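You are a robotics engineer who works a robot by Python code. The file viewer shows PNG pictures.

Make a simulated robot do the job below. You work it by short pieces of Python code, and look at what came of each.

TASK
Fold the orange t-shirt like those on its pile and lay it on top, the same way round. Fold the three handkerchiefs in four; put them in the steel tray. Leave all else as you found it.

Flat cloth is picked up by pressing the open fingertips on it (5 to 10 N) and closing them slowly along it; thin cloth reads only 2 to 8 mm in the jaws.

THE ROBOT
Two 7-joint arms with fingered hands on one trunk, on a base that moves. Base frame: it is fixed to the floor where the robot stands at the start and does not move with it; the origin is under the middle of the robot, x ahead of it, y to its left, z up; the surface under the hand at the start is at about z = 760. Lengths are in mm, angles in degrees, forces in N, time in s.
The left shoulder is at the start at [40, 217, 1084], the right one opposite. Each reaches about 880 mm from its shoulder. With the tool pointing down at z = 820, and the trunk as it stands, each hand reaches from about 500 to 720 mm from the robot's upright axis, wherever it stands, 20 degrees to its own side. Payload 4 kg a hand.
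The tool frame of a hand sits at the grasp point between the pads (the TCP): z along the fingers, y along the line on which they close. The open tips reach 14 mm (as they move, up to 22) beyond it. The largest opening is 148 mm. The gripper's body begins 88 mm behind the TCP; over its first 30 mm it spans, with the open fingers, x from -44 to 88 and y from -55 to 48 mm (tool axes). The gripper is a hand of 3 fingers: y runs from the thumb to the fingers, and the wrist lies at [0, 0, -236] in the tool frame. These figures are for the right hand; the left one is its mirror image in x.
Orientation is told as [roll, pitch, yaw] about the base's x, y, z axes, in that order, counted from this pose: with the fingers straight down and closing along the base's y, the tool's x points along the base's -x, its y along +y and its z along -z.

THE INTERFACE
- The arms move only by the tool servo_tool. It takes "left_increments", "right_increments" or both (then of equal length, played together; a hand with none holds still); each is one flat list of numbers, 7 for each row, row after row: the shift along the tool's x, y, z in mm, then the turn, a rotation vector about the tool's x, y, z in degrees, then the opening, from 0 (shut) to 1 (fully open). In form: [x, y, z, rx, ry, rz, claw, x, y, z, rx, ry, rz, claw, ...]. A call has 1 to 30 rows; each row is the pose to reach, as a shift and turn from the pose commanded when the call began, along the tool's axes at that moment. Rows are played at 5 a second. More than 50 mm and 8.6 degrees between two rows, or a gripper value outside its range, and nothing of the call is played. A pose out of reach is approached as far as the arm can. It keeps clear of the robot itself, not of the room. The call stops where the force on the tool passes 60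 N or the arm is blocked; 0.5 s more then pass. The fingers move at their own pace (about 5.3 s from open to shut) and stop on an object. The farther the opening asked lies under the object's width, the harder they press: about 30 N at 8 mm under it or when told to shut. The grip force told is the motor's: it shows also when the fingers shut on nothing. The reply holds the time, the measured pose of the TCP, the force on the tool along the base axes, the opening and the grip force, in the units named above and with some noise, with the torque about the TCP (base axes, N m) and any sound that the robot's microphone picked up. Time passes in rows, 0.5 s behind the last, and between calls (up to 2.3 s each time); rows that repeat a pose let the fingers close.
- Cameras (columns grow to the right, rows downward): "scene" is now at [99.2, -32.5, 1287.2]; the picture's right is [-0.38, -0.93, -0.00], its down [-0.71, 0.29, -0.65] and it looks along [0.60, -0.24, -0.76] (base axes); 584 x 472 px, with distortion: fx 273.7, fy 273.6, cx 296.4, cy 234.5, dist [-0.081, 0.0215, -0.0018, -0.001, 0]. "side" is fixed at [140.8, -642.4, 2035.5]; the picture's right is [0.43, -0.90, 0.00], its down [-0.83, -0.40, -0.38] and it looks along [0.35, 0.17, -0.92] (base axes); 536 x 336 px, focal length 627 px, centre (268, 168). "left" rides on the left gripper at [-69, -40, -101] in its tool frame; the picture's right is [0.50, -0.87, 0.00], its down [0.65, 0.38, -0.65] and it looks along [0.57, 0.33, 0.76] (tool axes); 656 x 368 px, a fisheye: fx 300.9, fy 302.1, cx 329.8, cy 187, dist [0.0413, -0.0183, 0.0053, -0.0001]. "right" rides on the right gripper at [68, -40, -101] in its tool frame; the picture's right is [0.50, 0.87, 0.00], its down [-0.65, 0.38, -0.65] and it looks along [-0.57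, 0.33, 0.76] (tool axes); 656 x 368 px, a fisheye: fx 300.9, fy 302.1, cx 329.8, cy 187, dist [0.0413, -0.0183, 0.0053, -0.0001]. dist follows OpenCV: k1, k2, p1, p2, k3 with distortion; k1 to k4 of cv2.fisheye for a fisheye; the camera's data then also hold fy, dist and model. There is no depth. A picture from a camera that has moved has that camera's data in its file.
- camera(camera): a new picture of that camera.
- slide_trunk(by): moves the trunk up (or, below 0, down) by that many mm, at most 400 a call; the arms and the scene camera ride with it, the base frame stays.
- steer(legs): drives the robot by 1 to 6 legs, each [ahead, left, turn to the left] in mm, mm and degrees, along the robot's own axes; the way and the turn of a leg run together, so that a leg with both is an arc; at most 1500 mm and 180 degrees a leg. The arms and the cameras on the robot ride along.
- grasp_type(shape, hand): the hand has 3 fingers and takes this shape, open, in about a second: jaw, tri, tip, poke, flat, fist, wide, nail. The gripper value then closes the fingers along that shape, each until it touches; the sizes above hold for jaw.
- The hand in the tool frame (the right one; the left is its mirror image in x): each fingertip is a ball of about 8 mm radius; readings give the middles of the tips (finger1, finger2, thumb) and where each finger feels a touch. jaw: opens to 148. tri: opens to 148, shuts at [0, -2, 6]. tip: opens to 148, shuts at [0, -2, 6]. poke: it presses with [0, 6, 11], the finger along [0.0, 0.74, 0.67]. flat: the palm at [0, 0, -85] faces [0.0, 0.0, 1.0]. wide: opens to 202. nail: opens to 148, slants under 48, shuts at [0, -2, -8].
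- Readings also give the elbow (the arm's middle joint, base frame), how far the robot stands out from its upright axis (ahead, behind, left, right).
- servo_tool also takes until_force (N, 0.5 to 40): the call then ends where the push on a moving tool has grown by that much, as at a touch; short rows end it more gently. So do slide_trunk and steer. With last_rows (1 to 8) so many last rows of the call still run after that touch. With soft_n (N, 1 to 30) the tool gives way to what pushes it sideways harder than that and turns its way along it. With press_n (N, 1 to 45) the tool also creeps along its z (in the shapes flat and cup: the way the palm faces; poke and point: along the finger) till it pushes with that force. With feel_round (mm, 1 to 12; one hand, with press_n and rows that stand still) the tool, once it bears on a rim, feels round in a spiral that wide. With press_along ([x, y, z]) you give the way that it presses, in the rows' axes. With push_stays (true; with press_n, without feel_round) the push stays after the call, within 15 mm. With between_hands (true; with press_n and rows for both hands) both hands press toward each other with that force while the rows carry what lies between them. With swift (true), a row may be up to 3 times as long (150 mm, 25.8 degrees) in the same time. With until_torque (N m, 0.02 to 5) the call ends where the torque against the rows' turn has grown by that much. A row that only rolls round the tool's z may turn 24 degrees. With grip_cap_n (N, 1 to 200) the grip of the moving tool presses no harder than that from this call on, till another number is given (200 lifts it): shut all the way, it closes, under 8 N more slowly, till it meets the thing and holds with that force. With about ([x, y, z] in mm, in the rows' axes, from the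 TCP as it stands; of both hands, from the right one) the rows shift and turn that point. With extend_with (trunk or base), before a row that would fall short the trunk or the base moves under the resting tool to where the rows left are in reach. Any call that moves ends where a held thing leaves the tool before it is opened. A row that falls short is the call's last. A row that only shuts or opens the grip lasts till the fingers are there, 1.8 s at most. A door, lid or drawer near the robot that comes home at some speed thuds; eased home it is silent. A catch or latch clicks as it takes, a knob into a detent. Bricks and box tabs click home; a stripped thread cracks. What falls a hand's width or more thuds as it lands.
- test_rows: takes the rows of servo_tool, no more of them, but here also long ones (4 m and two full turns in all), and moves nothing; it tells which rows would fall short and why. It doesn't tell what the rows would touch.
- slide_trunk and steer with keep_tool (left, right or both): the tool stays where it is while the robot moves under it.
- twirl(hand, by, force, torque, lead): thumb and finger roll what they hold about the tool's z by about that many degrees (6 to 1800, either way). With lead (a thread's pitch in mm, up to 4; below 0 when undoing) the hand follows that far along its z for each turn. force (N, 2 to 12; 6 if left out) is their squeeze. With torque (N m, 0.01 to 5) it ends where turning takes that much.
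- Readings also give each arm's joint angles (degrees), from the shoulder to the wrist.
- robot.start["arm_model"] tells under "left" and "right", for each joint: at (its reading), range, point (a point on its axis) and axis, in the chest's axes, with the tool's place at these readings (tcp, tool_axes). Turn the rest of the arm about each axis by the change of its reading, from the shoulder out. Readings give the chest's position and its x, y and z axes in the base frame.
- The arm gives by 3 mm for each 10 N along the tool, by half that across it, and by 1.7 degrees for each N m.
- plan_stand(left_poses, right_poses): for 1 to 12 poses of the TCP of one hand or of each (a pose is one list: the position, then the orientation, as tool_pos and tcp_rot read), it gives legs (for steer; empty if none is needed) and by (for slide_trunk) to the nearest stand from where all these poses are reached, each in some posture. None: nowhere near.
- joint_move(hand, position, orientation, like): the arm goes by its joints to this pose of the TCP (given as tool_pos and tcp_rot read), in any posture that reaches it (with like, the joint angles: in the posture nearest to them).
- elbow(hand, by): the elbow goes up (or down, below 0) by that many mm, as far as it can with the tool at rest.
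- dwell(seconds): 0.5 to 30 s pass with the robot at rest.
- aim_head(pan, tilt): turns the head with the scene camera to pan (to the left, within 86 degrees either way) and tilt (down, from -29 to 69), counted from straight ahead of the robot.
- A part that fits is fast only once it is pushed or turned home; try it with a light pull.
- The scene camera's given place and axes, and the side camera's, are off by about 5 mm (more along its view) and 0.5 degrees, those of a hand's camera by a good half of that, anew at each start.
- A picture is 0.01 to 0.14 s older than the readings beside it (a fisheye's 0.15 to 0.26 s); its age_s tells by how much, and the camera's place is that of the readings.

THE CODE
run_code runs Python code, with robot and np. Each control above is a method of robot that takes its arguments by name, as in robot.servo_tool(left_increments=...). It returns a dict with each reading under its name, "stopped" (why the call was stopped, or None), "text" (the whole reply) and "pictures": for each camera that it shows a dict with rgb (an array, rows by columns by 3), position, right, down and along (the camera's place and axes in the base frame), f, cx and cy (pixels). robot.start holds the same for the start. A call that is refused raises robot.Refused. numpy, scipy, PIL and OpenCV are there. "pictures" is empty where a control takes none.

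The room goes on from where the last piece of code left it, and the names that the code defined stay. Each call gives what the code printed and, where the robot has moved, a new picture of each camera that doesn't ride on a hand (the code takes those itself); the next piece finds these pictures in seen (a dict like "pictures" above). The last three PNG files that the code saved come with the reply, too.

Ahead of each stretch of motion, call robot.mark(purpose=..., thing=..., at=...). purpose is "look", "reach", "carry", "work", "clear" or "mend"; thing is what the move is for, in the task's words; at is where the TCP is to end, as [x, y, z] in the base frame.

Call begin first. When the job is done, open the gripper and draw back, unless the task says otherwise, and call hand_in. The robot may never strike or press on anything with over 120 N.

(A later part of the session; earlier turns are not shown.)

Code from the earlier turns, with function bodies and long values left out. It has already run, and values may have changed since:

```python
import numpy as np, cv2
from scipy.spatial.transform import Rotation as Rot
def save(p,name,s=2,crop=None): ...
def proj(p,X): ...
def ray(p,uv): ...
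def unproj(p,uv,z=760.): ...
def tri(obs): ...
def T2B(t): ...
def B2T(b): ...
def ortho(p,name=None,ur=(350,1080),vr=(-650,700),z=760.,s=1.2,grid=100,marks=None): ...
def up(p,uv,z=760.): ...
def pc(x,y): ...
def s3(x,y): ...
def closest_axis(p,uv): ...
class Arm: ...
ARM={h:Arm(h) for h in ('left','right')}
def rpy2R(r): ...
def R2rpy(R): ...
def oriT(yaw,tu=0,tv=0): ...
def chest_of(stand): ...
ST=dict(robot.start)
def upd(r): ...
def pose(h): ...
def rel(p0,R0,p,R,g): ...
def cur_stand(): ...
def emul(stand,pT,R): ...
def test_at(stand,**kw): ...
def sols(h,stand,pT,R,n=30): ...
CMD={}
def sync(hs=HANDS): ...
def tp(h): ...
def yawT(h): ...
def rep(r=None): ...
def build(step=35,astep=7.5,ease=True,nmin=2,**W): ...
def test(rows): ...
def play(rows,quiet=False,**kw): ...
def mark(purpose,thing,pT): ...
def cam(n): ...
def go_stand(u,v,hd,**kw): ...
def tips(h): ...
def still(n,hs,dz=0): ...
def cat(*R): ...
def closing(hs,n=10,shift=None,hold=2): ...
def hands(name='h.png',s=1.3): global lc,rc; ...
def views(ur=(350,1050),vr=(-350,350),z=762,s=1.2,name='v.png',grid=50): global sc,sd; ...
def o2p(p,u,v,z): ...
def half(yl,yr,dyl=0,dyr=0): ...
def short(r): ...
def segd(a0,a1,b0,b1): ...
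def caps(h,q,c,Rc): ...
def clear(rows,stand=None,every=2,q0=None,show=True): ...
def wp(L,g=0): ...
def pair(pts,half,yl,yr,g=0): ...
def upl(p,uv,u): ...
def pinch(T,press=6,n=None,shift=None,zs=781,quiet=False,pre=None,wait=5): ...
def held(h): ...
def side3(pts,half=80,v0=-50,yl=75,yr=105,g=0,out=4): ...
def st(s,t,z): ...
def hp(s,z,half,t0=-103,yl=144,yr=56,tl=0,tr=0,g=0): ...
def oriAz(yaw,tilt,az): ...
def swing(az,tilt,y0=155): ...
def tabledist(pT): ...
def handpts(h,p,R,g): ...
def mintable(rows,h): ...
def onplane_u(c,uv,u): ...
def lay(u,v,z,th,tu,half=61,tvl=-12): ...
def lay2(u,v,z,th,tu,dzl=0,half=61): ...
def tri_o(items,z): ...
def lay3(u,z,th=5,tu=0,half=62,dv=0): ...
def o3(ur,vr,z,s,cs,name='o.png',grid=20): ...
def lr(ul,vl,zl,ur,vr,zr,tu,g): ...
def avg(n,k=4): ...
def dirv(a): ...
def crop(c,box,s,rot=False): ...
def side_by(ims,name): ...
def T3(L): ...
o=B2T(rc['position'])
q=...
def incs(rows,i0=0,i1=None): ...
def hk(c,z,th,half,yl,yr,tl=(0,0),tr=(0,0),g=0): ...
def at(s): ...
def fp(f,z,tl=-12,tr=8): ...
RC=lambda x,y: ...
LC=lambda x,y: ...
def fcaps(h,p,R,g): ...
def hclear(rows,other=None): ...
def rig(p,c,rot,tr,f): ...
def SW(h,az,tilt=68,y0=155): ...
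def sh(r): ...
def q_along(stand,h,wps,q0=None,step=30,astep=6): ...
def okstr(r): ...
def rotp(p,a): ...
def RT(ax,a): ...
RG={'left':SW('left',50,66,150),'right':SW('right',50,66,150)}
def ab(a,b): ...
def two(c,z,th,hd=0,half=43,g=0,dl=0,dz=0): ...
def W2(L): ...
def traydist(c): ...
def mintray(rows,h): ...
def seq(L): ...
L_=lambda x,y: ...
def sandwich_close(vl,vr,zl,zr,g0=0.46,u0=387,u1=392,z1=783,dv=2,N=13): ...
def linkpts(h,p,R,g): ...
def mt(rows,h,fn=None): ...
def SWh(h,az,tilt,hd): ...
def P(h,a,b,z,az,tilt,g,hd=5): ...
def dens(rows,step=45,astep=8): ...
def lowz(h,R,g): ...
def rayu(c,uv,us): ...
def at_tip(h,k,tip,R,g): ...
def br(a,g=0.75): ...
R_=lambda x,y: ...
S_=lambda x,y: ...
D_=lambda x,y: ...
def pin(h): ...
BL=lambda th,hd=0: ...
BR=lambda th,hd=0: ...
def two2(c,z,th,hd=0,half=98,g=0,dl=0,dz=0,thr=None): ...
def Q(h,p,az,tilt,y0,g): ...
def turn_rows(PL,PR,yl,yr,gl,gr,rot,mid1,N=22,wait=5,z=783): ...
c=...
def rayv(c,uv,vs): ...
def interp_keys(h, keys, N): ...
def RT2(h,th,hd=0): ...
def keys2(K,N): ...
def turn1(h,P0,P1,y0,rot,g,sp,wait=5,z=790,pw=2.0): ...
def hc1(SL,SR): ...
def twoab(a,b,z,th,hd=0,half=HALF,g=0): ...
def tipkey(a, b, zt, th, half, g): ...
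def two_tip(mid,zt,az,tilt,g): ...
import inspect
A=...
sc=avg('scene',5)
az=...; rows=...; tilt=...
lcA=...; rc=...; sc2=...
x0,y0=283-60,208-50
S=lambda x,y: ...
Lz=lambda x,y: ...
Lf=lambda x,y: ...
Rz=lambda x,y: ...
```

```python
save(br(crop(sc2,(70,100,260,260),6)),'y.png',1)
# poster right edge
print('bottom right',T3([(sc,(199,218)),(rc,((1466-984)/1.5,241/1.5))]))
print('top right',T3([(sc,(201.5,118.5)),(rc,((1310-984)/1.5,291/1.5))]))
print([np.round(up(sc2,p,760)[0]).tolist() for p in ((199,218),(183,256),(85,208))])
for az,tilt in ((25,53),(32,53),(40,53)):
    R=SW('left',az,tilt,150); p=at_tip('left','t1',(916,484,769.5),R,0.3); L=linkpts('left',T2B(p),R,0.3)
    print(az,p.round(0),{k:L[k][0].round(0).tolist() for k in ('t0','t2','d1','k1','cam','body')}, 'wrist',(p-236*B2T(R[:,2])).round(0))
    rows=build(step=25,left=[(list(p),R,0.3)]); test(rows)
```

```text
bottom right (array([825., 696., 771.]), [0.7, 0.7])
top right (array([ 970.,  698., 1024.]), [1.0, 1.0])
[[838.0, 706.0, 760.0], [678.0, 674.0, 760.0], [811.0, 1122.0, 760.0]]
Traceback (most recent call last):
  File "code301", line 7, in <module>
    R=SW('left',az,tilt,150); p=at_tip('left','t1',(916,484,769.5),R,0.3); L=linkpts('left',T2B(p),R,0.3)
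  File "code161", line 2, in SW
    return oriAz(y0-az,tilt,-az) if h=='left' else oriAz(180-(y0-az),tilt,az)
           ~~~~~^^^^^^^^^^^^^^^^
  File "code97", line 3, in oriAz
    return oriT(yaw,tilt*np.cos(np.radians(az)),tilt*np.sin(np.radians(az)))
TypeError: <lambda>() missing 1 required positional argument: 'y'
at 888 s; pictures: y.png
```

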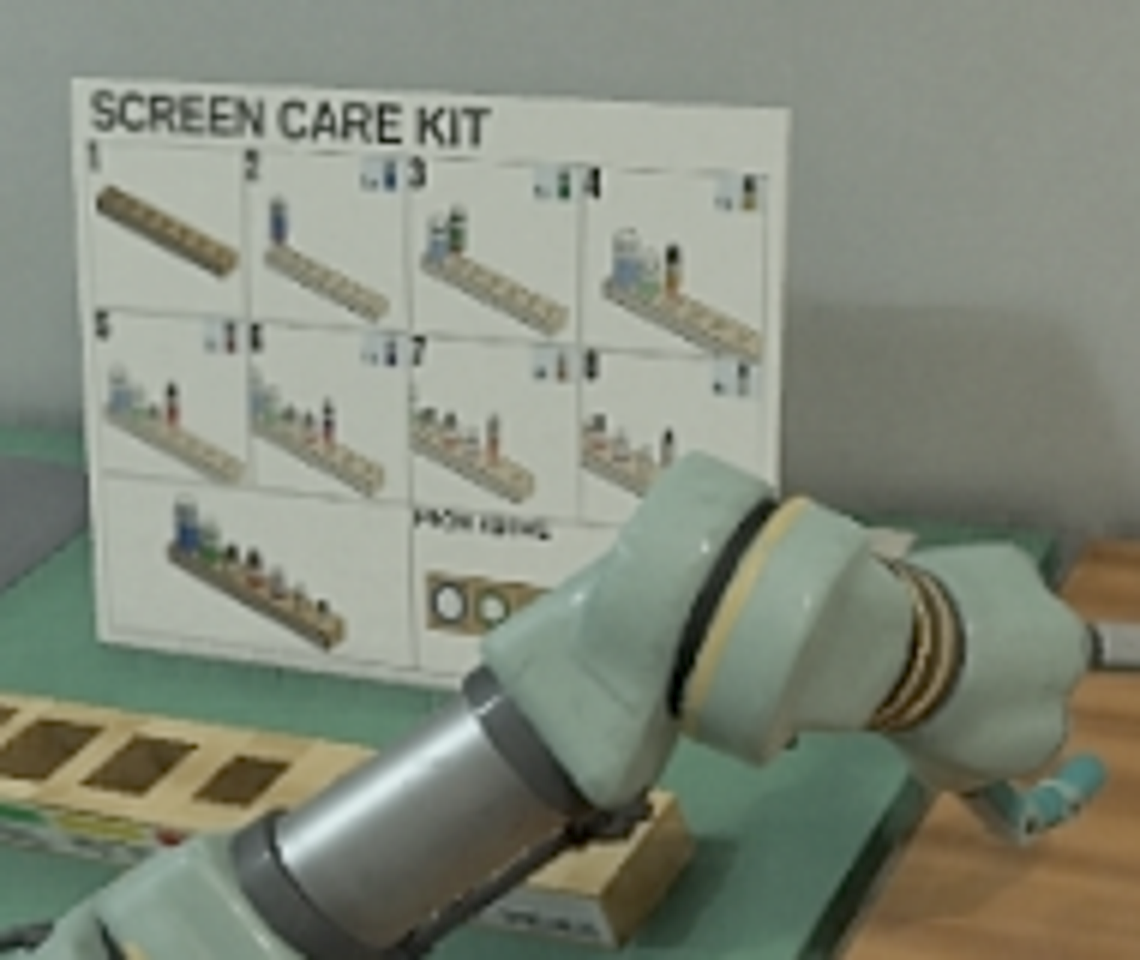

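```python
import dis, types
users=[n for n,f in list(globals().items()) if isinstance(f,types.FunctionType) and any(k in f.__code__.co_names for k in ('Rz','S','Lz','Lf','x0','y0'))]
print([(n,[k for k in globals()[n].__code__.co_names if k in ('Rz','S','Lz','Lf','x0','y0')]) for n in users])
print(' '.join(f'{i.opname}:{i.argrepr}' for i in dis.get_instructions(oriT) if i.opname not in ('RESUME','PUSH_NULL','CACHE')))
```

```text
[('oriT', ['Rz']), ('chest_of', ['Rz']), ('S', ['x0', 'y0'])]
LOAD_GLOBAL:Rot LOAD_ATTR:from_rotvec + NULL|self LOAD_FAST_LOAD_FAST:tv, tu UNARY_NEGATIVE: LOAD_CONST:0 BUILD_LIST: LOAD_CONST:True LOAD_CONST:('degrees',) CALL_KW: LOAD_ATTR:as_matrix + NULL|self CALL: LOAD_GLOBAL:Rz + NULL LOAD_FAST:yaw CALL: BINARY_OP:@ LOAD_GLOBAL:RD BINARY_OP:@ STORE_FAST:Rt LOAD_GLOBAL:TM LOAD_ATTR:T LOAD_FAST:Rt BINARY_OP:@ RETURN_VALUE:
at 888 s; pictures: none, as the robot has not moved
```

```python
Rzz=Rz
def Rz(a): return Rot.from_euler('z',a,degrees=True).as_matrix()
print('check',np.degrees(Rot.from_matrix(SW('left',15,48,150).T@CMD['left'][1]).magnitude()), np.degrees(Rot.from_matrix(SW('left',50,66,150).T@RG['left']).magnitude()))
for az,tilt in ((25,53),(32,53),(40,53)):
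    R=SW('left',az,tilt,150); p=at_tip('left','t1',(916,484,769.5),R,0.3); L=linkpts('left',T2B(p),R,0.3)
    print(az,p.round(0),{k:L[k][0].round(0).tolist() for k in ('t0','t2','d1','k1','cam','body')}, 'wrist',(p-236*B2T(R[:,2])).round(0))
    rows=build(step=25,left=[(list(p),R,0.3)]); test(rows); clear(rows)
```

```text
check 1.4967334264737206e-14 0.0
25 [928. 478. 797.] {'t0': [952.0, 496.0, 806.0], 't2': [930.0, 449.0, 806.0], 'd1': [895.0, 494.0, 772.0], 'k1': [865.0, 508.0, 781.0], 'cam': [860.0, 588.0, 828.0], 'body': [852.0, 514.0, 860.0]} wrist [757. 558. 939.]
test 9 rows: every row is in reach
clearance (317, 0, 'up', 'up') ik err 0.3 {'left': [59, 26, -44, 55, -134, 52, 33], 'right': [64, 60, -49, 124, -124, 75, 54]}
32 [927. 477. 797.] {'t0': [953.0, 492.0, 806.0], 't2': [925.0, 447.0, 806.0], 'd1': [897.0, 496.0, 772.0], 'k1': [868.0, 514.0, 781.0], 'cam': [873.0, 594.0, 828.0], 'body': [856.0, 521.0, 860.0]} wrist [768. 577. 939.]
test 9 rows: every row is in reach
clearance (317, 0, 'up', 'up') ik err 0.3 {'left': [62, 25, -44, 49, -122, 54, 17], 'right': [64, 60, -49, 124, -124, 75, 54]}
40 [926. 475. 797.] {'t0': [954.0, 487.0, 806.0], 't2': [920.0, 446.0, 806.0], 'd1': [898.0, 499.0, 772.0], 'k1': [873.0, 520.0, 781.0], 'cam': [889.0, 599.0, 828.0], 'body': [862.0, 529.0, 860.0]} wrist [782. 597. 939.]
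test 9 rows: every row is in reach
clearance (317, 0, 'up', 'up') ik err 0.4 {'left': [65, 23, -44, 37, -111, 59, -5], 'right': [64, 60, -49, 124, -124, 75, 54]}
at 888 s; pictures: scene, side
```

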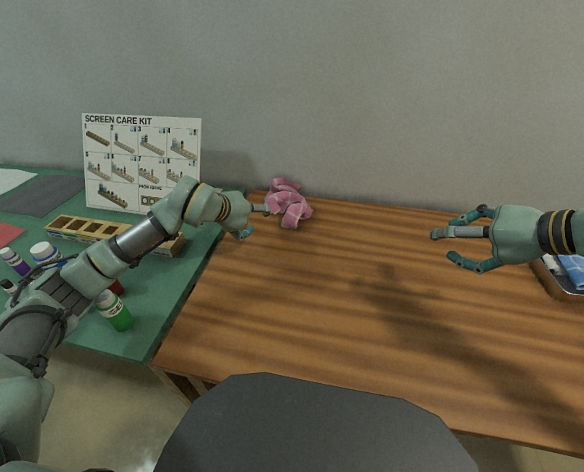

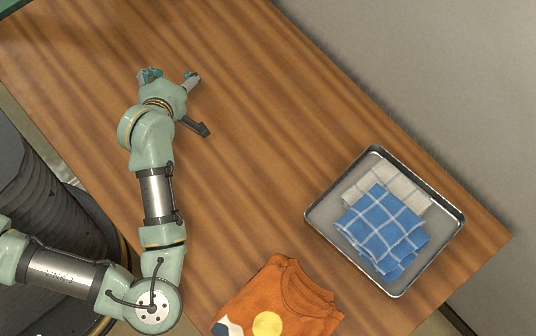

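```python
R35=SW('left',35,52,150)
p1=at_tip('left','t1',(850,525,790),SW('left',30,51,150),0.31); p2=at_tip('left','t1',(878,519,771),R35,0.3)
rows=build(step=18,left=[(list(p1),SW('left',30,51,150),0.31),(list(p2),R35,0.3)])
print(mt(rows,'left',tabledist))
if test(rows):
    r=play(rows)
    lc=avg('left',4); lcB=lc; sc2=avg('scene',4)
    save(br(lc['rgb'],0.7),'h.png',2.4); print(tips('left').round(1))
```

```text
t1:53 t1:50 t1:46 t1:41 t1:35 t1:28 t1:22 t1:13 t1:6 t1:3
test 10 rows: every row is in reach
  | left joints allow a turn about the tool's z of: [190.0, -180.0]
  | the left forearm leant on something, up to 50 N
  | hardest press of base, trunk or arm so far: 48 N
L T [890.9 508.5 804.4] yaw 125.7 zT [ 0.65 -0.45 -0.61] F [ 0.7 -1.1  1.9] w 44.2 gf 0.1 q [57, 34, -42, 60, -120, 59, 15]
R T [654.9  63.9 956.9] yaw 64.8 zT [ 0.54  0.54 -0.64] F [-0.8 -3.9 -3.8] w 50.0 gf 0.0 q [64, 60, -49, 124, -124, 75, 54]
t 890.2 stand [ 139.7  254.5   -0.6 1077.3]
[[879.5 516.8 778. ]
 [886.9 478.5 812.4]
 [917.8 521.2 812.9]]
at 890 s; hardest press of base, trunk or arm so far: 48 N; pictures: scene, side, h.png
```

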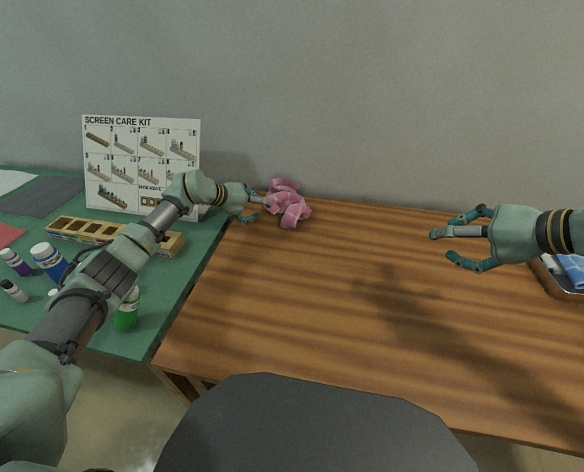

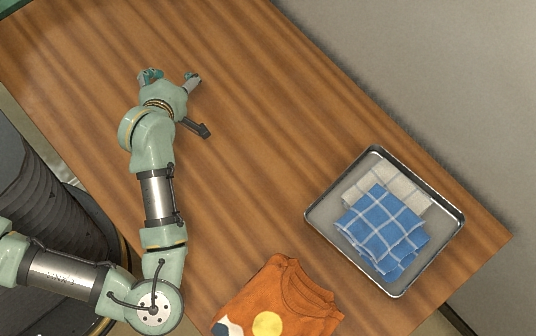

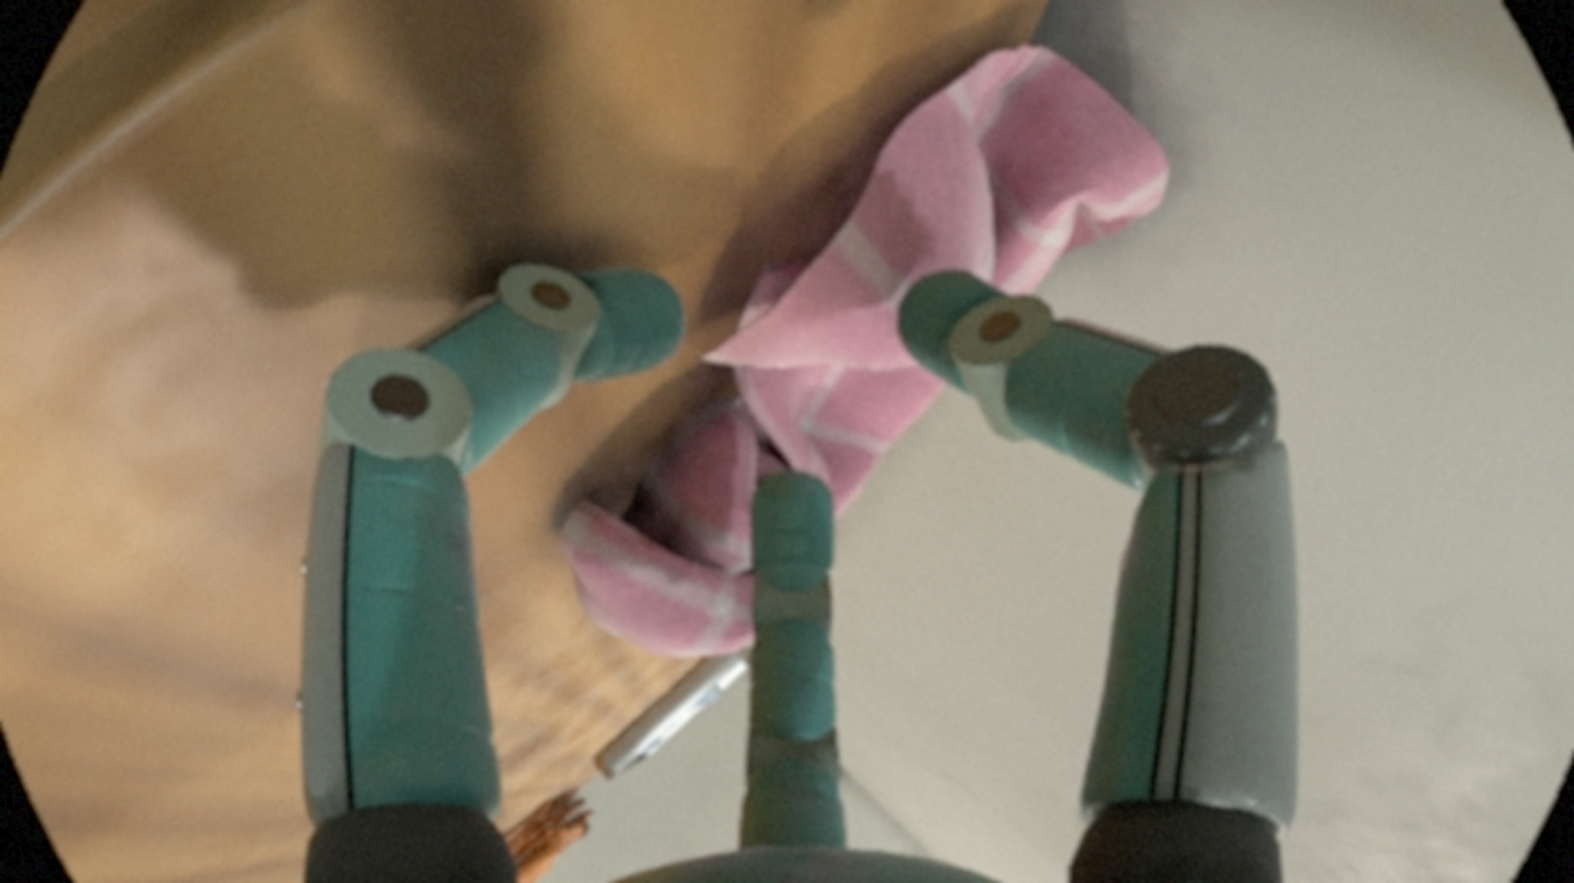

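```python
print(r['text']); print('elbow T',B2T(np.array(ST['left_elbow'])))
sc3=avg('scene',4); rc3=avg('right',4); sd3=avg('side',2)
side_by([br(crop(sc,(0,220,200,380),4.5)),br(crop(sc3,(0,220,200,380),4.5))],'y.png')
side_by([br(crop(rc,(320,170,480,330),5.5)),br(crop(rc3,(320,170,480,330),5.5))],'z.png')
```

```text
time_s: 890.2
left_tool_pos: [1020.0, 109.3, 804.4]
left_tcp_rot: [-33.1, 43.1, 78.1]
left_wrist_force: [0.2, -1.3, 1.9]
left_torque: [0.38, 0.19, 0.07]
left_grip_width: 44.2
left_grasp_force: 0.1
left_shape: jaw
left_fingertips: [[-25.6, 14.6, 5.0], [26.3, 15.9, 6.0], [0.7, -30.2, 6.6]]
left_joint angles: [57.4, 33.7, -42.3, 60.3, -120.2, 58.7, 15.3]
left_elbow: [684.0, 418.0, 927.0]
right_tool_pos: [625.7, -203.6, 956.9]
right_tcp_rot: [-30.5, -42.0, 62.7]
right_wrist_force: [-2.3, -3.2, -3.8]
right_torque: [0.5, -0.71, 0.3]
right_grip_width: 50.0
right_grasp_force: 0.0
right_shape: jaw
right_fingertips: [[27.6, 15.4, 5.8], [-28.4, 16.4, 6.0], [0.2, -33.3, 5.6]]
right_joint angles: [64.0, 59.6, -48.8, 124.1, -124.1, 74.9, 54.3]
right_elbow: [230.0, -390.0, 1006.0]
left joints allow a turn about the tool's z of: [190.0, -180.0]
the left forearm leant on something, up to 50 N
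trunk travel left (down, up): [-248.0, 258.0]
robot x, y, heading: [229.9, 177.3, -24.2]
stands out: [790.0, 280.0, 480.0, 600.0]
chest position: [230.6, 174.5, 1077.3]
chest axes: [[0.9129, -0.4082, -0.0024], [0.4082, 0.9129, 0.0041], [0.0005, -0.0047, 1.0]]
head pan, tilt: [12.0, 42.0]
hardest press of base, trunk or arm so far: 48 N
elbow T [459.44621141 656.87835923 927.        ]
at 890 s; hardest press of base, trunk or arm so far: 48 N; pictures: y.png, z.png
```

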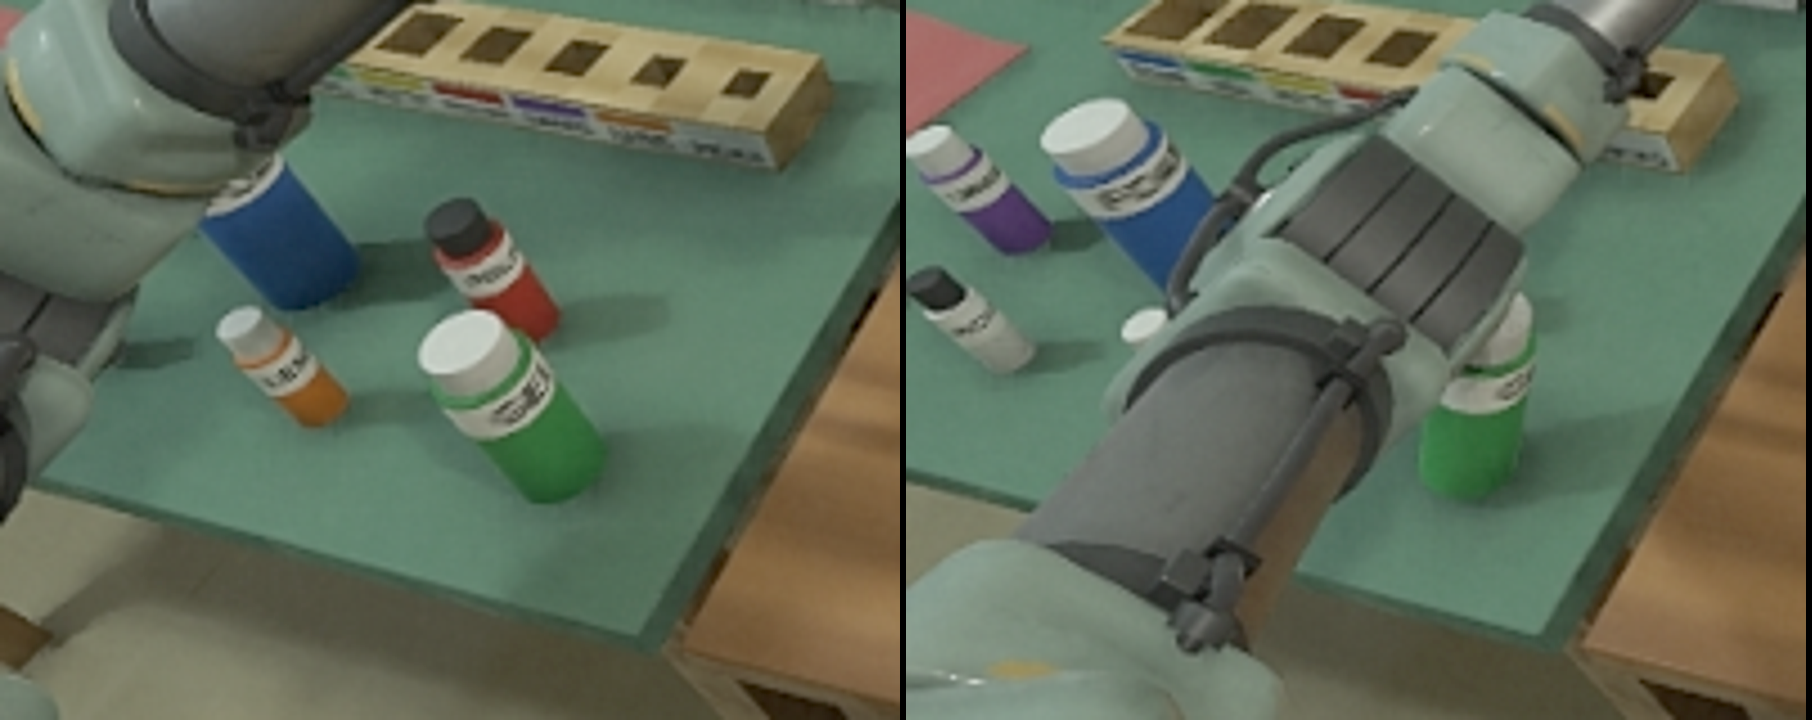

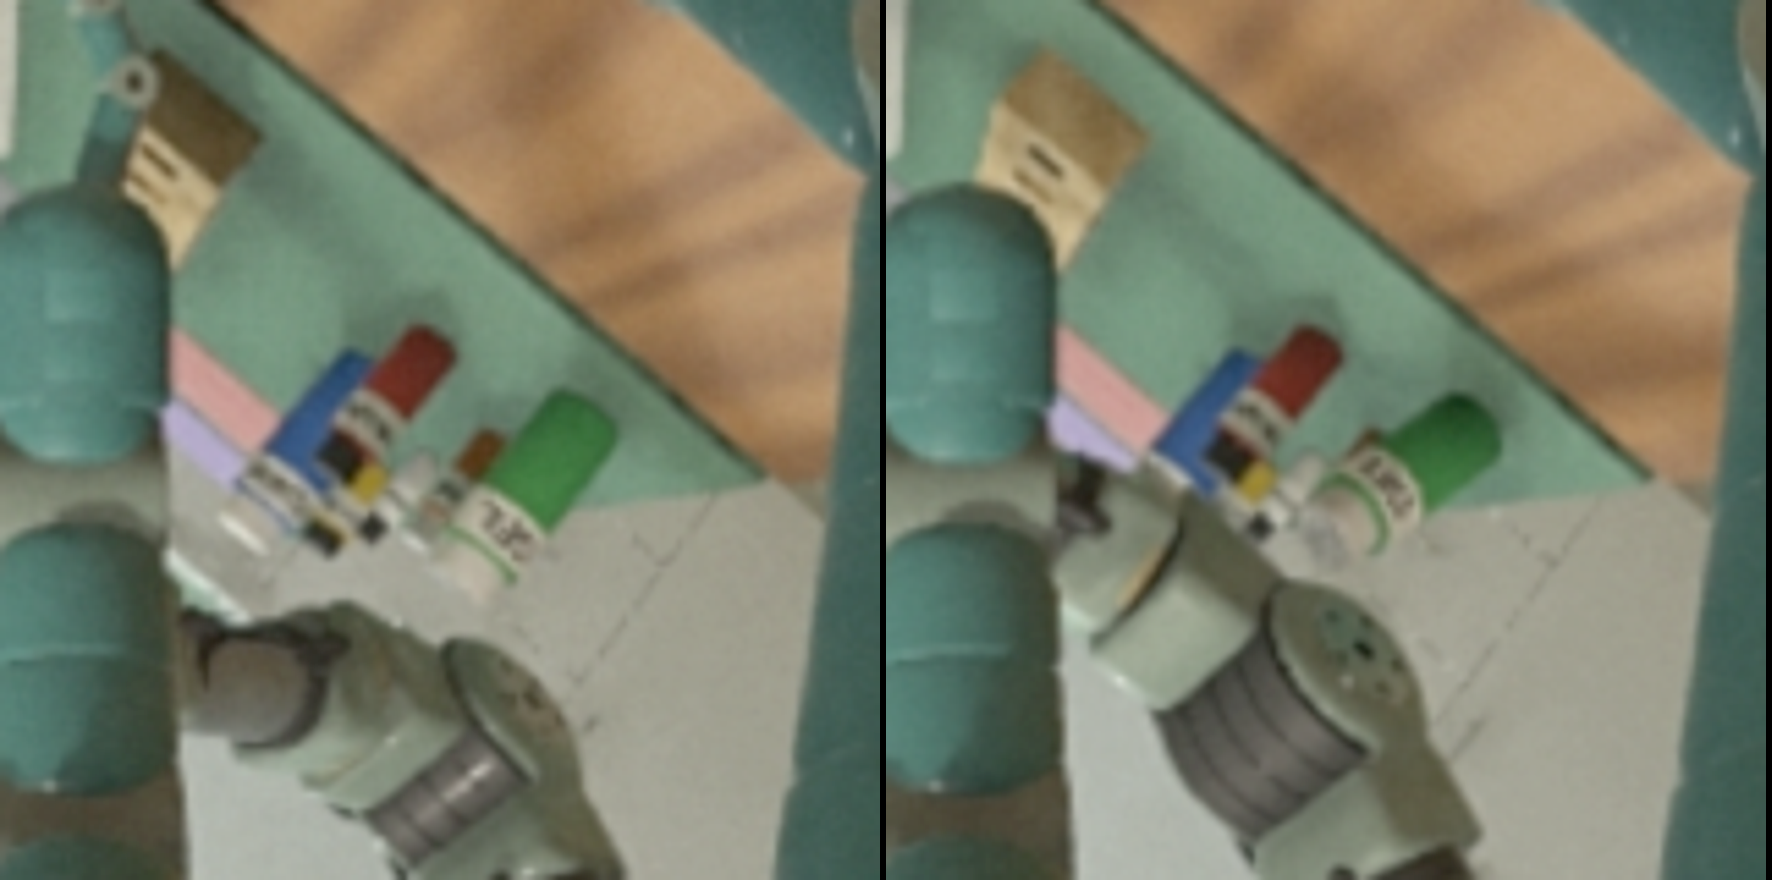

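```python
sS=lambda x,y:(x/4.5-0.39,220+y/4.5-0.39)
sR=lambda x,y:(320+x/5.5-0.41,170+y/5.5-0.41)
side_by([br(crop(sc,(80,270,150,345),11),0.8),br(crop(sc3,(80,270,150,345),11),0.8)],'y.png')
side_by([br(crop(rc,(385,230,445,290),13),0.8),br(crop(rc3,(385,230,445,290),13),0.8)],'z.png')
print('before cap',T3([(sc,sS(462,345)),(rc,sR(462,582))]),'base',T3([(sc,sS(558,460)),(rc,sR(590,413))]))
print('after cap',T3([(sc3,sS(588,322)),(rc3,sR(439,538))]),'base',T3([(sc3,sS(562,462)),(rc3,sR(588,420))]))
print('red cap',T3([(sc,sS(452,220)),(rc,sR(335,468))]))
```

```text
before cap (array([466., 706., 858.]), [0.7, 0.7]) base (array([467., 709., 756.]), [0.9, 0.9])
after cap (array([494., 660., 857.]), [3.5, 3.5]) base (array([466., 702., 761.]), [0.4, 0.4])
red cap (array([538., 780., 842.]), [1.4, 1.4])
at 890 s; hardest press of base, trunk or arm so far: 48 N; pictures: y.png, z.png
```

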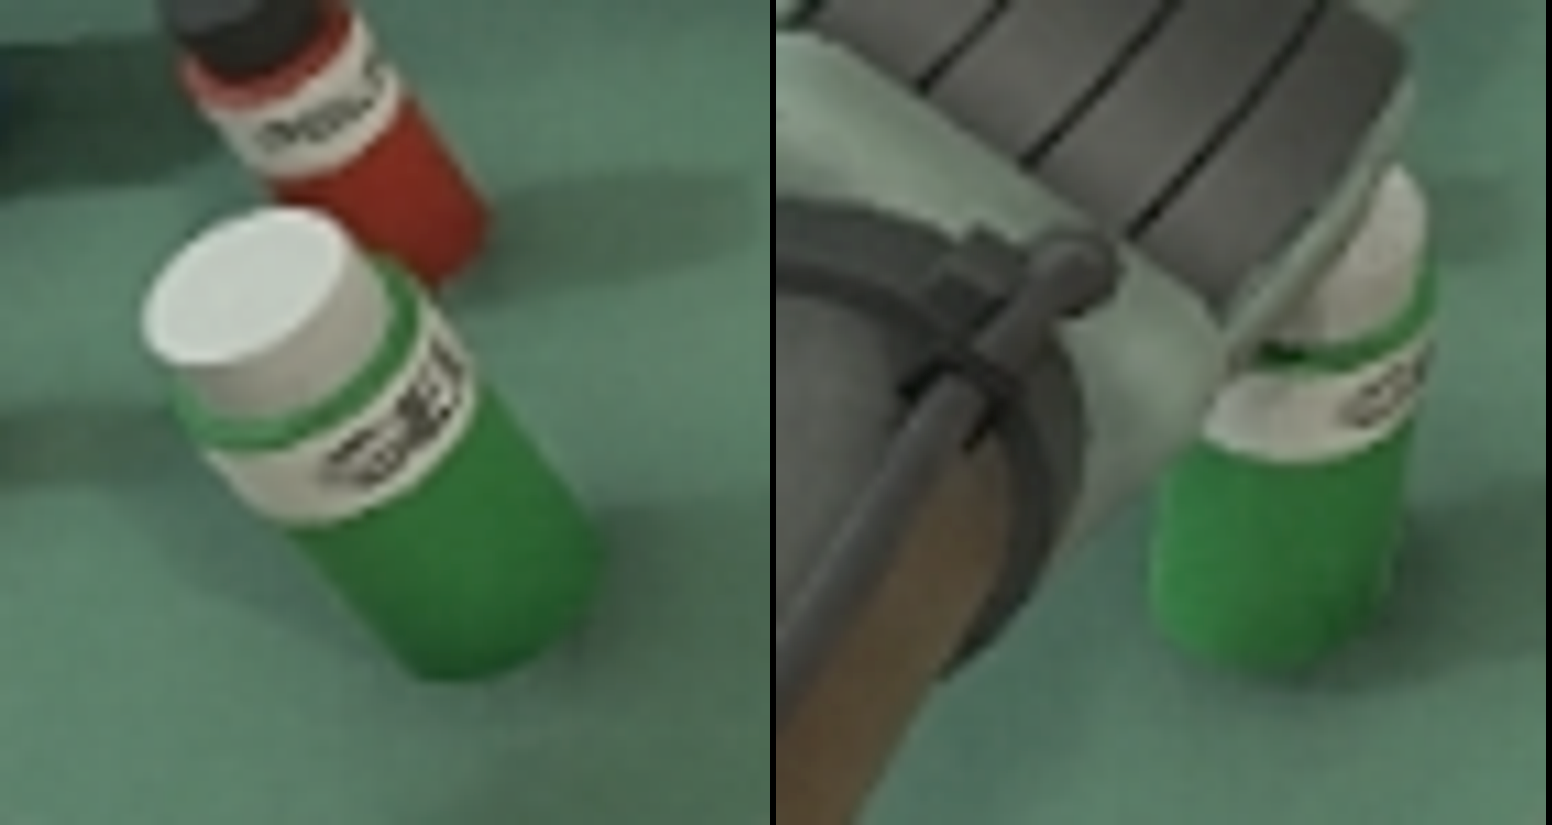

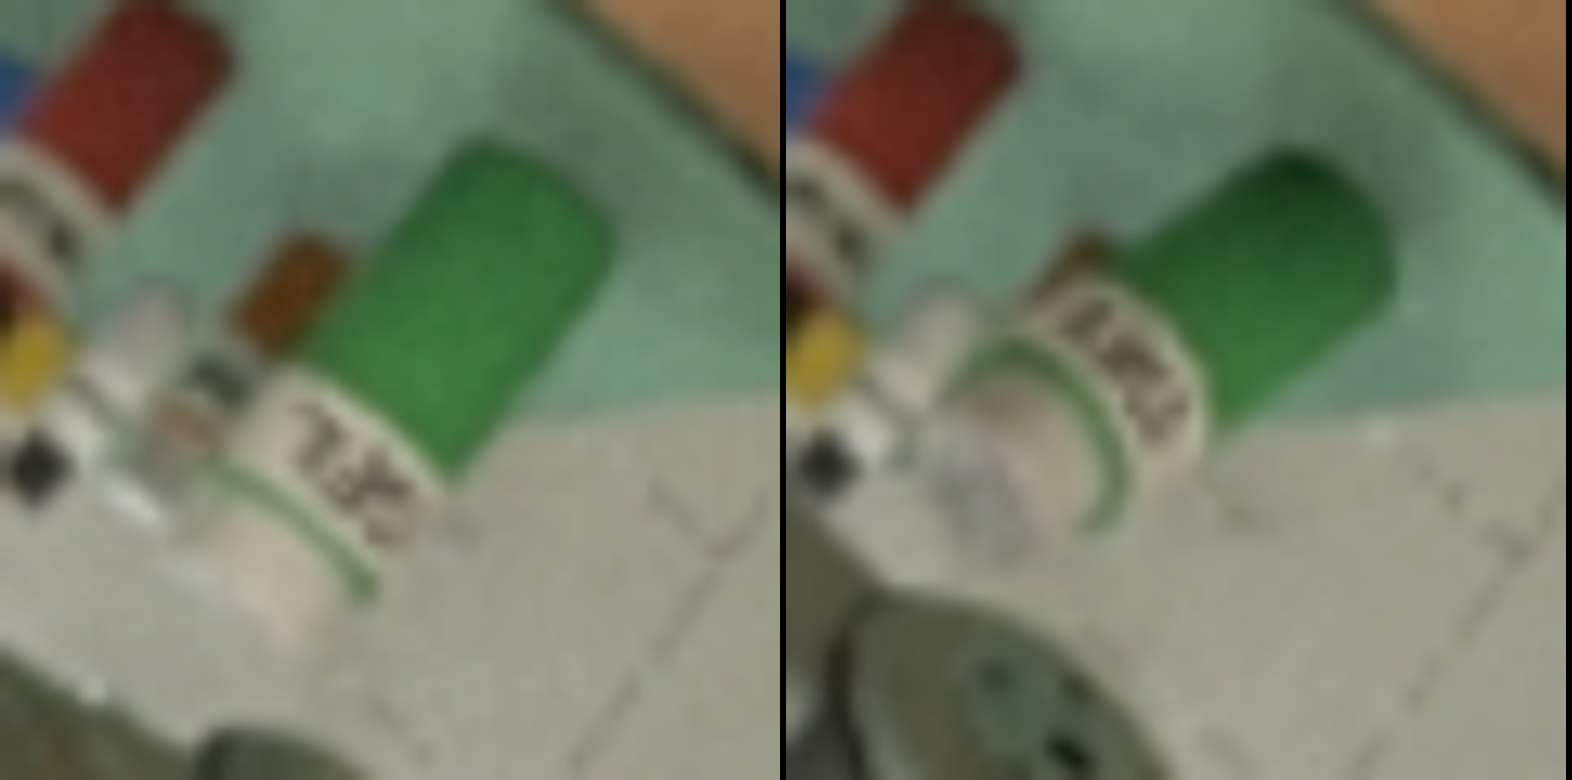

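```python
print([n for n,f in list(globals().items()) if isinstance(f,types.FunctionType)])
rr=robot.test_rows(left_increments=[0,0,-10,0,0,0,0.3]); print(rr['text']); print(rr.keys())
print('cmd',B2T(CMD['left'][0]),'meas',tp('left'))
for p,R,g in rows['left']: print(B2T(p).round(0),(B2T(p)-236*B2T(R[:,2])).round(0))
```

```text
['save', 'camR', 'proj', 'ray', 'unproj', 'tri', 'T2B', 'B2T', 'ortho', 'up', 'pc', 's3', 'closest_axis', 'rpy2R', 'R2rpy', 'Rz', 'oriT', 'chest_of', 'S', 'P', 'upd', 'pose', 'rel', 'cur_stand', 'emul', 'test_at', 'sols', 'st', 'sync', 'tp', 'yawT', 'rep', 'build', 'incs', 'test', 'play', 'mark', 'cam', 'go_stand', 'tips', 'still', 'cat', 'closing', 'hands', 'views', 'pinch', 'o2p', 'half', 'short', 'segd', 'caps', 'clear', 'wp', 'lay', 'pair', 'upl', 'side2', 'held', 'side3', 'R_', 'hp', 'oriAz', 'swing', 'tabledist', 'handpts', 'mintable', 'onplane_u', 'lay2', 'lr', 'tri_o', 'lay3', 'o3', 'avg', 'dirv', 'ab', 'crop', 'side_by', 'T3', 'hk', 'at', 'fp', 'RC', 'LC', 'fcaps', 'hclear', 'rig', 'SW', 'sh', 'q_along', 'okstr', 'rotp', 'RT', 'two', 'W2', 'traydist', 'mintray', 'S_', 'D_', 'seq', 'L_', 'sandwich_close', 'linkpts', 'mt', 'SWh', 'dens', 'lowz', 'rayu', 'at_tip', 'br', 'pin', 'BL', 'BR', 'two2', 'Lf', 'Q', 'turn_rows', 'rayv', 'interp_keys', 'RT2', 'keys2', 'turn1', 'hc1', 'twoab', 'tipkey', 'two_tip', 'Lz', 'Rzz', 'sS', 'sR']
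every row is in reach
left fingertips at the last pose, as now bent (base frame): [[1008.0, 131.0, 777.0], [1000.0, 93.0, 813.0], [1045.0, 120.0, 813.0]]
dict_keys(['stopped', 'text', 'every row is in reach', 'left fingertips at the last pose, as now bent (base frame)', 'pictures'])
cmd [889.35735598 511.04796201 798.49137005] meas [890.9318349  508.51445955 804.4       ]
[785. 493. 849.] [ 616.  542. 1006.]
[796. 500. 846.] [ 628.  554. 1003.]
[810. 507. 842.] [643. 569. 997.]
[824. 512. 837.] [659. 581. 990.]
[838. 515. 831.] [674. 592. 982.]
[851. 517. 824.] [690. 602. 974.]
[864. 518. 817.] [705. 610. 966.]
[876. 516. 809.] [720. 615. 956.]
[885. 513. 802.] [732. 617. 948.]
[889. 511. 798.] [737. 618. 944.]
at 890 s; hardest press of base, trunk or arm so far: 48 N; pictures: scene, side
```

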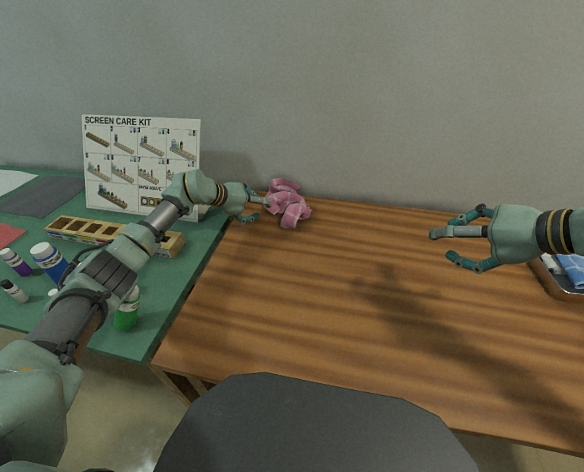

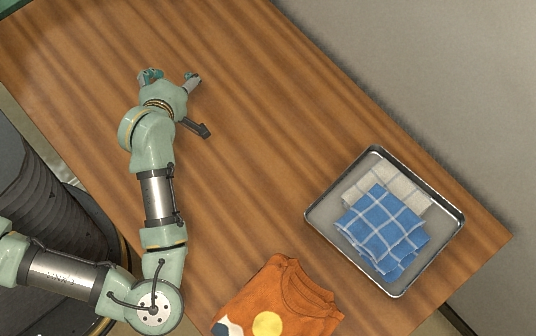

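```python
A=ARM['left']; c,Rc=chest_of(cur_stand()[:3]) if False else (np.array(ST['chest_position']),np.array(ST['chest_axes']).T)
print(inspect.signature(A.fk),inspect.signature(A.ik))
o=A.fk(np.array(ST['left_joint_angles'])); print(len(o),[np.shape(x) for x in o])
def jpts(q):
    o=A.fk(np.array(q,float)); return np.array([B2T(c+Rc@p) for p in o[2]])
q_prev=np.array([51,45,-46,107,-162,82,70.]); q_now=np.array(ST['left_joint_angles'])
print(jpts(q_prev).round(0)); print(jpts(q_now).round(0))
q=q_prev.copy()
for p,R,g in rows['left']:
    q,e=A.ik(Rc.T@(p-c),Rc.T@R,q); print(q.round(0),round(e,1),jpts(q)[3].round(0))
```

```text
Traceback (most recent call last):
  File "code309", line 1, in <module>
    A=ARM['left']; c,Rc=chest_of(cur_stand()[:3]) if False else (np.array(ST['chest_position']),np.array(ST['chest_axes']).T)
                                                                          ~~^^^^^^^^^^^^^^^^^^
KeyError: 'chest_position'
at 890 s; hardest press of base, trunk or arm so far: 48 N; pictures: none, as the robot has not moved
```

```python
A=ARM['left']; print([k for k in ST if 'chest' in k or 'elbow' in k])
c=np.array(r['chest position']); Rc=np.array(r['chest axes']).T
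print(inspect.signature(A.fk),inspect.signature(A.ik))
o=A.fk(np.array(ST['left_joint_angles'])); print(len(o),[np.shape(x) for x in o])
def jpts(q):
    o=A.fk(np.array(q,float)); return np.array([B2T(c+Rc@p) for p in o[2]])
q_prev=np.array([51,45,-46,107,-162,82,70.]); q_now=np.array(ST['left_joint_angles'])
print(jpts(q_prev).round(0)); print(jpts(q_now).round(0))
q=q_prev.copy()
for p,R,g in rows['left']:
    q,e=A.ik(Rc.T@(p-c),Rc.T@R,q); print(q.round(0),round(e,1),jpts(q)[3].round(0))
```

```text
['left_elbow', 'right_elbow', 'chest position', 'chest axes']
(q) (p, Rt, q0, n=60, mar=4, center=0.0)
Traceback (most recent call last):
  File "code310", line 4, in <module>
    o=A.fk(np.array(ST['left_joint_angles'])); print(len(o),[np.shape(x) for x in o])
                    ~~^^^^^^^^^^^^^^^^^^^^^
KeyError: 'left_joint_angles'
at 890 s; hardest press of base, trunk or arm so far: 48 N; pictures: none, as the robot has not moved
```

```python
q_now=np.array(ST['left_joint angles'])
o=A.fk(q_now); print(len(o),[np.shape(x) for x in o])
def jpts(q):
    o=A.fk(np.array(q,float)); return np.array([B2T(c+Rc@p) for p in o[2]])
q_prev=np.array([51,45,-46,107,-162,82,70.])
print(jpts(q_prev).round(0)); print(jpts(q_now).round(0))
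q=q_prev.copy()
for p,R,g in rows['left']:
    q,e=A.ik(Rc.T@(p-c),Rc.T@R,q); print(q.round(0),round(e,1),jpts(q)[3].round(0))
```

```text
4 [(3,), (3, 3), (7, 3), (7, 3)]
[[ 178.  400. 1079.]
 [ 179.  471. 1079.]
 [ 240.  548. 1030.]
 [ 407.  712.  924.]
 [ 486.  665.  943.]
 [ 605.  533. 1007.]
 [ 644.  523.  970.]]
[[ 178.  400. 1079.]
 [ 179.  471. 1079.]
 [ 256.  531. 1030.]
 [ 458.  654.  928.]
 [ 552.  658.  924.]
 [ 734.  616.  951.]
 [ 770.  591.  918.]]
[  51.   45.  -46.  104. -159.   79.   68.] 0.0 [409. 711. 925.]
[  51.   45.  -45.  100. -155.   76.   64.] 0.0 [410. 710. 925.]
[  52.   44.  -44.   95. -150.   71.   58.] 0.0 [412. 708. 925.]
[  52.   43.  -44.   90. -145.   68.   53.] 0.0 [416. 704. 925.]
[  53.   42.  -44.   85. -139.   64.   46.] 0.0 [422. 698. 925.]
[  54.   40.  -44.   79. -134.   62.   39.] 0.0 [429. 690. 925.]
[  55.   39.  -44.   73. -129.   60.   31.] 0.0 [438. 681. 926.]
[  56.   36.  -44.   66. -124.   59.   23.] 0.0 [448. 668. 927.]
[  57.   34.  -43.   61. -120.   58.   17.] 0.0 [456. 657. 928.]
[  58.   33.  -43.   58. -119.   58.   14.] 0.4 [460. 652. 929.]
at 890 s; hardest press of base, trunk or arm so far: 48 N; pictures: none, as the robot has not moved
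```

```python
fw=rows['left']
q0,_=A.ik(Rc.T@(CMD['left'][0]-c),Rc.T@CMD['left'][1],q_now); e0=jpts(q0)[3]; print(q0.round(1),e0.round(1))
for d in ((-10,0,0),(0,10,0),(0,0,10)):
    q,_=A.ik(Rc.T@(CMD['left'][0]+T2B(np.array(d,float))-c),Rc.T@CMD['left'][1],q0); print(d,(jpts(q)[3]-e0).round(1))
def sim(rws):
    q=q0.copy(); out=[]
    for p,R,g in rws:
        q,e=A.ik(Rc.T@(p-c),Rc.T@R,q); out.append((jpts(q)[3]-e0).round(1).tolist())
    return out
print(sim(fw[::-1]))
```

```text
[  57.4   33.   -42.3   58.2 -119.4   58.5   13.6] [460.  650.5 927.2]
(-10, 0, 0) [-8.3  8.9 -4.2]
(0, 10, 0) [-0.8  2.7  1.8]
(0, 0, 10) [0.9 2.4 4.5]
[[0.0, 0.0, 0.0], [-3.9, 5.5, -0.5], [-12.2, 16.9, -1.1], [-22.2, 29.6, -1.4], [-30.8, 39.8, -1.6], [-38.1, 47.9, -1.4], [-43.8, 54.2, -0.9], [-47.9, 58.6, -0.3], [-50.2, 61.2, 0.2], [-50.5, 61.7, 0.6]]
at 890 s; hardest press of base, trunk or arm so far: 48 N; pictures: none, as the robot has not moved
```

```python
back=[(p+np.array([0,0,dz]),R,0.3) for (p,R,g),dz in zip(fw[::-1][1:],(1.5,2.5,3,3,3,3,3,3,3))]
print(sim(back))
part=dens({'left':back[:3]},step=4.5,astep=2)
print(len(part['left']))
mark('mend','green bottle on the neighbouring table',list(B2T(back[2][0])))
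r=play(part)
print([l for l in r['text'].split('\n') if 'chest' in l or 'leant' in l or 'elbow' in l or 'sound' in l])
sc4=avg('scene',3); rc4=avg('right',3)
side_by([br(crop(sc4,(60,250,170,350),8),0.8),br(crop(rc4,(375,220,455,300),10),0.8)],'y.png')
```

```text
[[-3.8, 5.9, 0.1], [-11.9, 17.5, 0.1], [-21.8, 30.2, 0.1], [-30.4, 40.3, -0.1], [-37.5, 48.4, 0.2], [-43.2, 54.7, 0.8], [-47.2, 59.1, 1.4], [-49.4, 61.6, 2.1], [-49.8, 62.2, 2.5]]
9
  | left joints allow a turn about the tool's z of: [220.0, -170.0]
  | the left forearm leant on something, up to 37 N
  | hardest press of base, trunk or arm so far: 48 N
L T [864.3 517.2 823.6] yaw 130.0 zT [ 0.68 -0.39 -0.63] F [ 1.4 -0.8  1.3] w 44.2 gf 0.1 q [55, 39, -43, 75, -130, 61, 32]
R T [655.2  65.3 957. ] yaw 64.9 zT [ 0.54  0.54 -0.64] F [-0.7 -3.7 -3.8] w 50.0 gf 0.0 q [64, 60, -49, 124, -124, 75, 54]
t 892.4 stand [ 139.5  254.7   -0.6 1077.2]
['left_elbow: [675.0, 453.0, 927.0]', 'right_elbow: [229.0, -390.0, 1006.0]', 'the left forearm leant on something, up to 37 N', 'chest position: [231.8, 176.9, 1077.2]', 'chest axes: [[0.9131, -0.4078, -0.0028], [0.4078, 0.9131, 0.0016], [0.0019, -0.0026, 1.0]]']
at 892 s; hardest press of base, trunk or arm so far: 48 N; pictures: scene, side, y.png
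```

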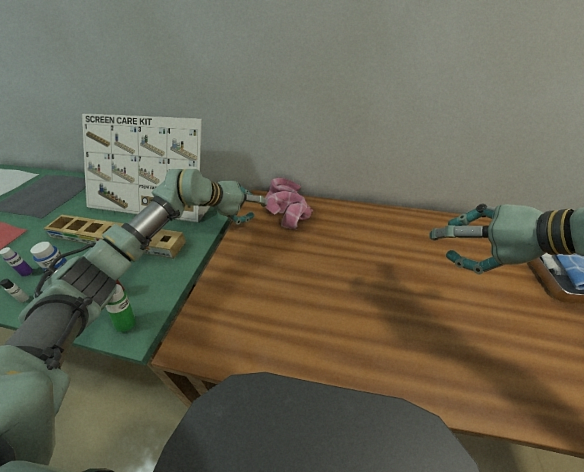

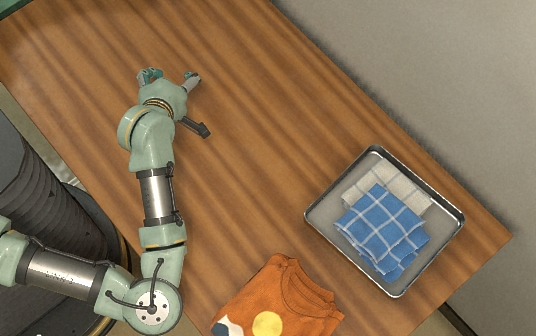

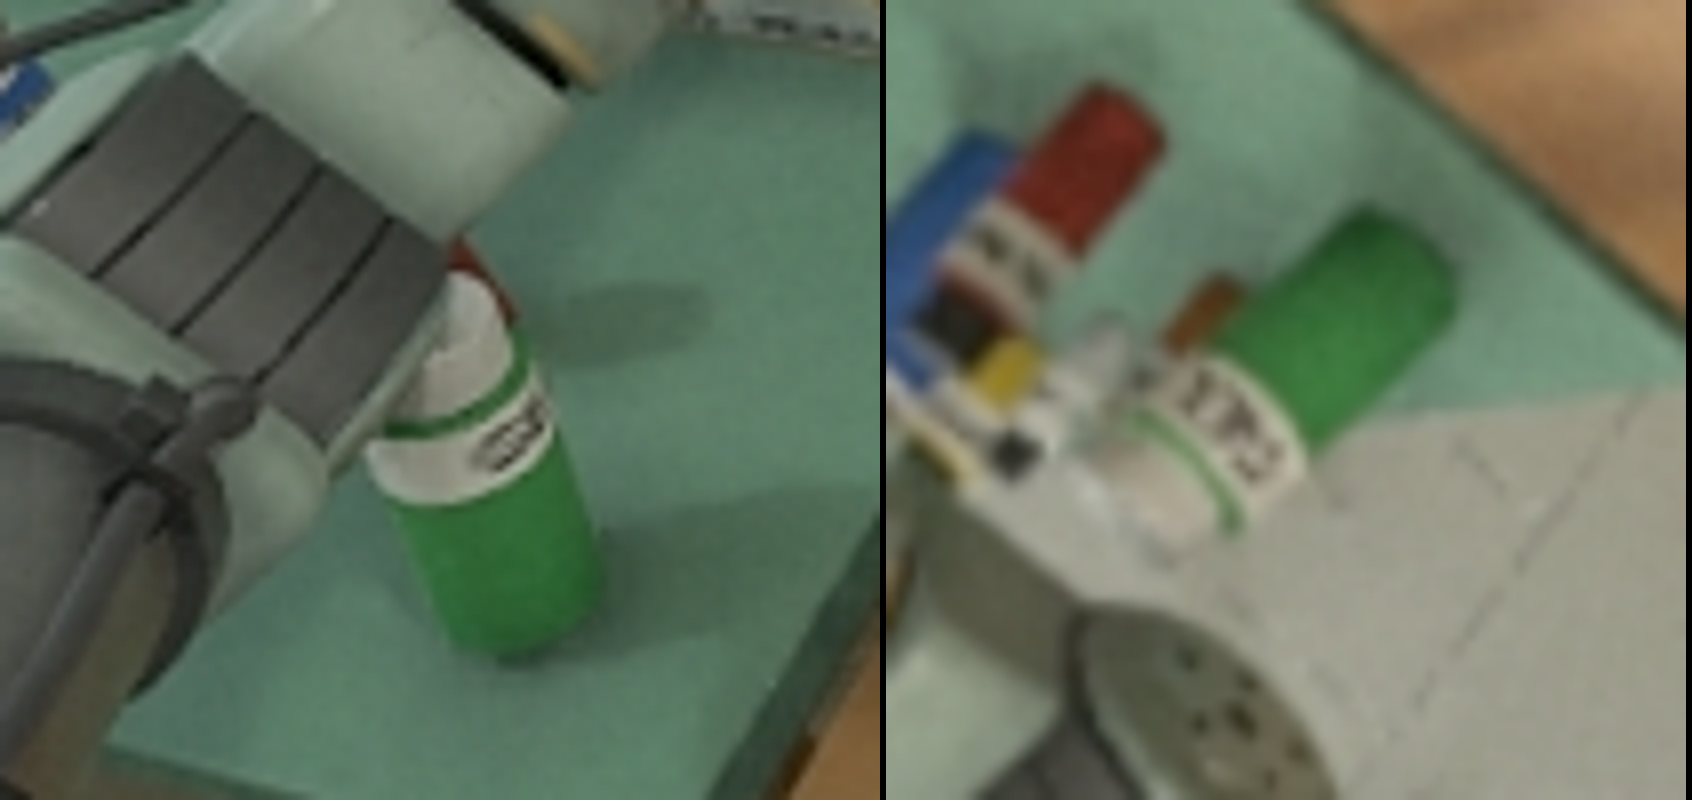

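```python
part=dens({'left':back[3:7]},step=6,astep=2)
r=play(part)
print([l for l in r['text'].split('\n') if 'chest' in l or 'leant' in l or 'elbow' in l or 'sound' in l])
sc4=avg('scene',3); rc4=avg('right',3)
side_by([br(crop(sc4,(60,250,170,350),8),0.8),br(crop(rc4,(375,220,455,300),10),0.8)],'y.png')
```

```text
| left joints allow a turn about the tool's z of: [320.0, -130.0]
  | the left forearm leant on something, up to 19 N
  | hardest press of base, trunk or arm so far: 48 N
L T [810.7 506.8 845. ] yaw 139.2 zT [ 0.71 -0.26 -0.65] F [ 1.1 -0.5  2.7] w 44.2 gf 0.0 q [52, 45, -44, 97, -151, 72, 60]
R T [655.4  66.1 956.9] yaw 64.9 zT [ 0.54  0.54 -0.64] F [-0.8 -3.7 -3.7] w 50.0 gf 0.1 q [64, 60, -49, 124, -124, 75, 54]
t 895.3 stand [ 139.5  254.7   -0.6 1077.2]
['left_elbow: [663.0, 488.0, 926.0]', 'right_elbow: [228.0, -390.0, 1006.0]', 'the left forearm leant on something, up to 19 N', 'chest position: [233.7, 177.7, 1077.2]', 'chest axes: [[0.913, -0.4079, -0.0041], [0.4079, 0.913, 0.0002], [0.0037, -0.0018, 1.0]]']
at 895 s; hardest press of base, trunk or arm so far: 48 N; pictures: scene, side, y.png
```

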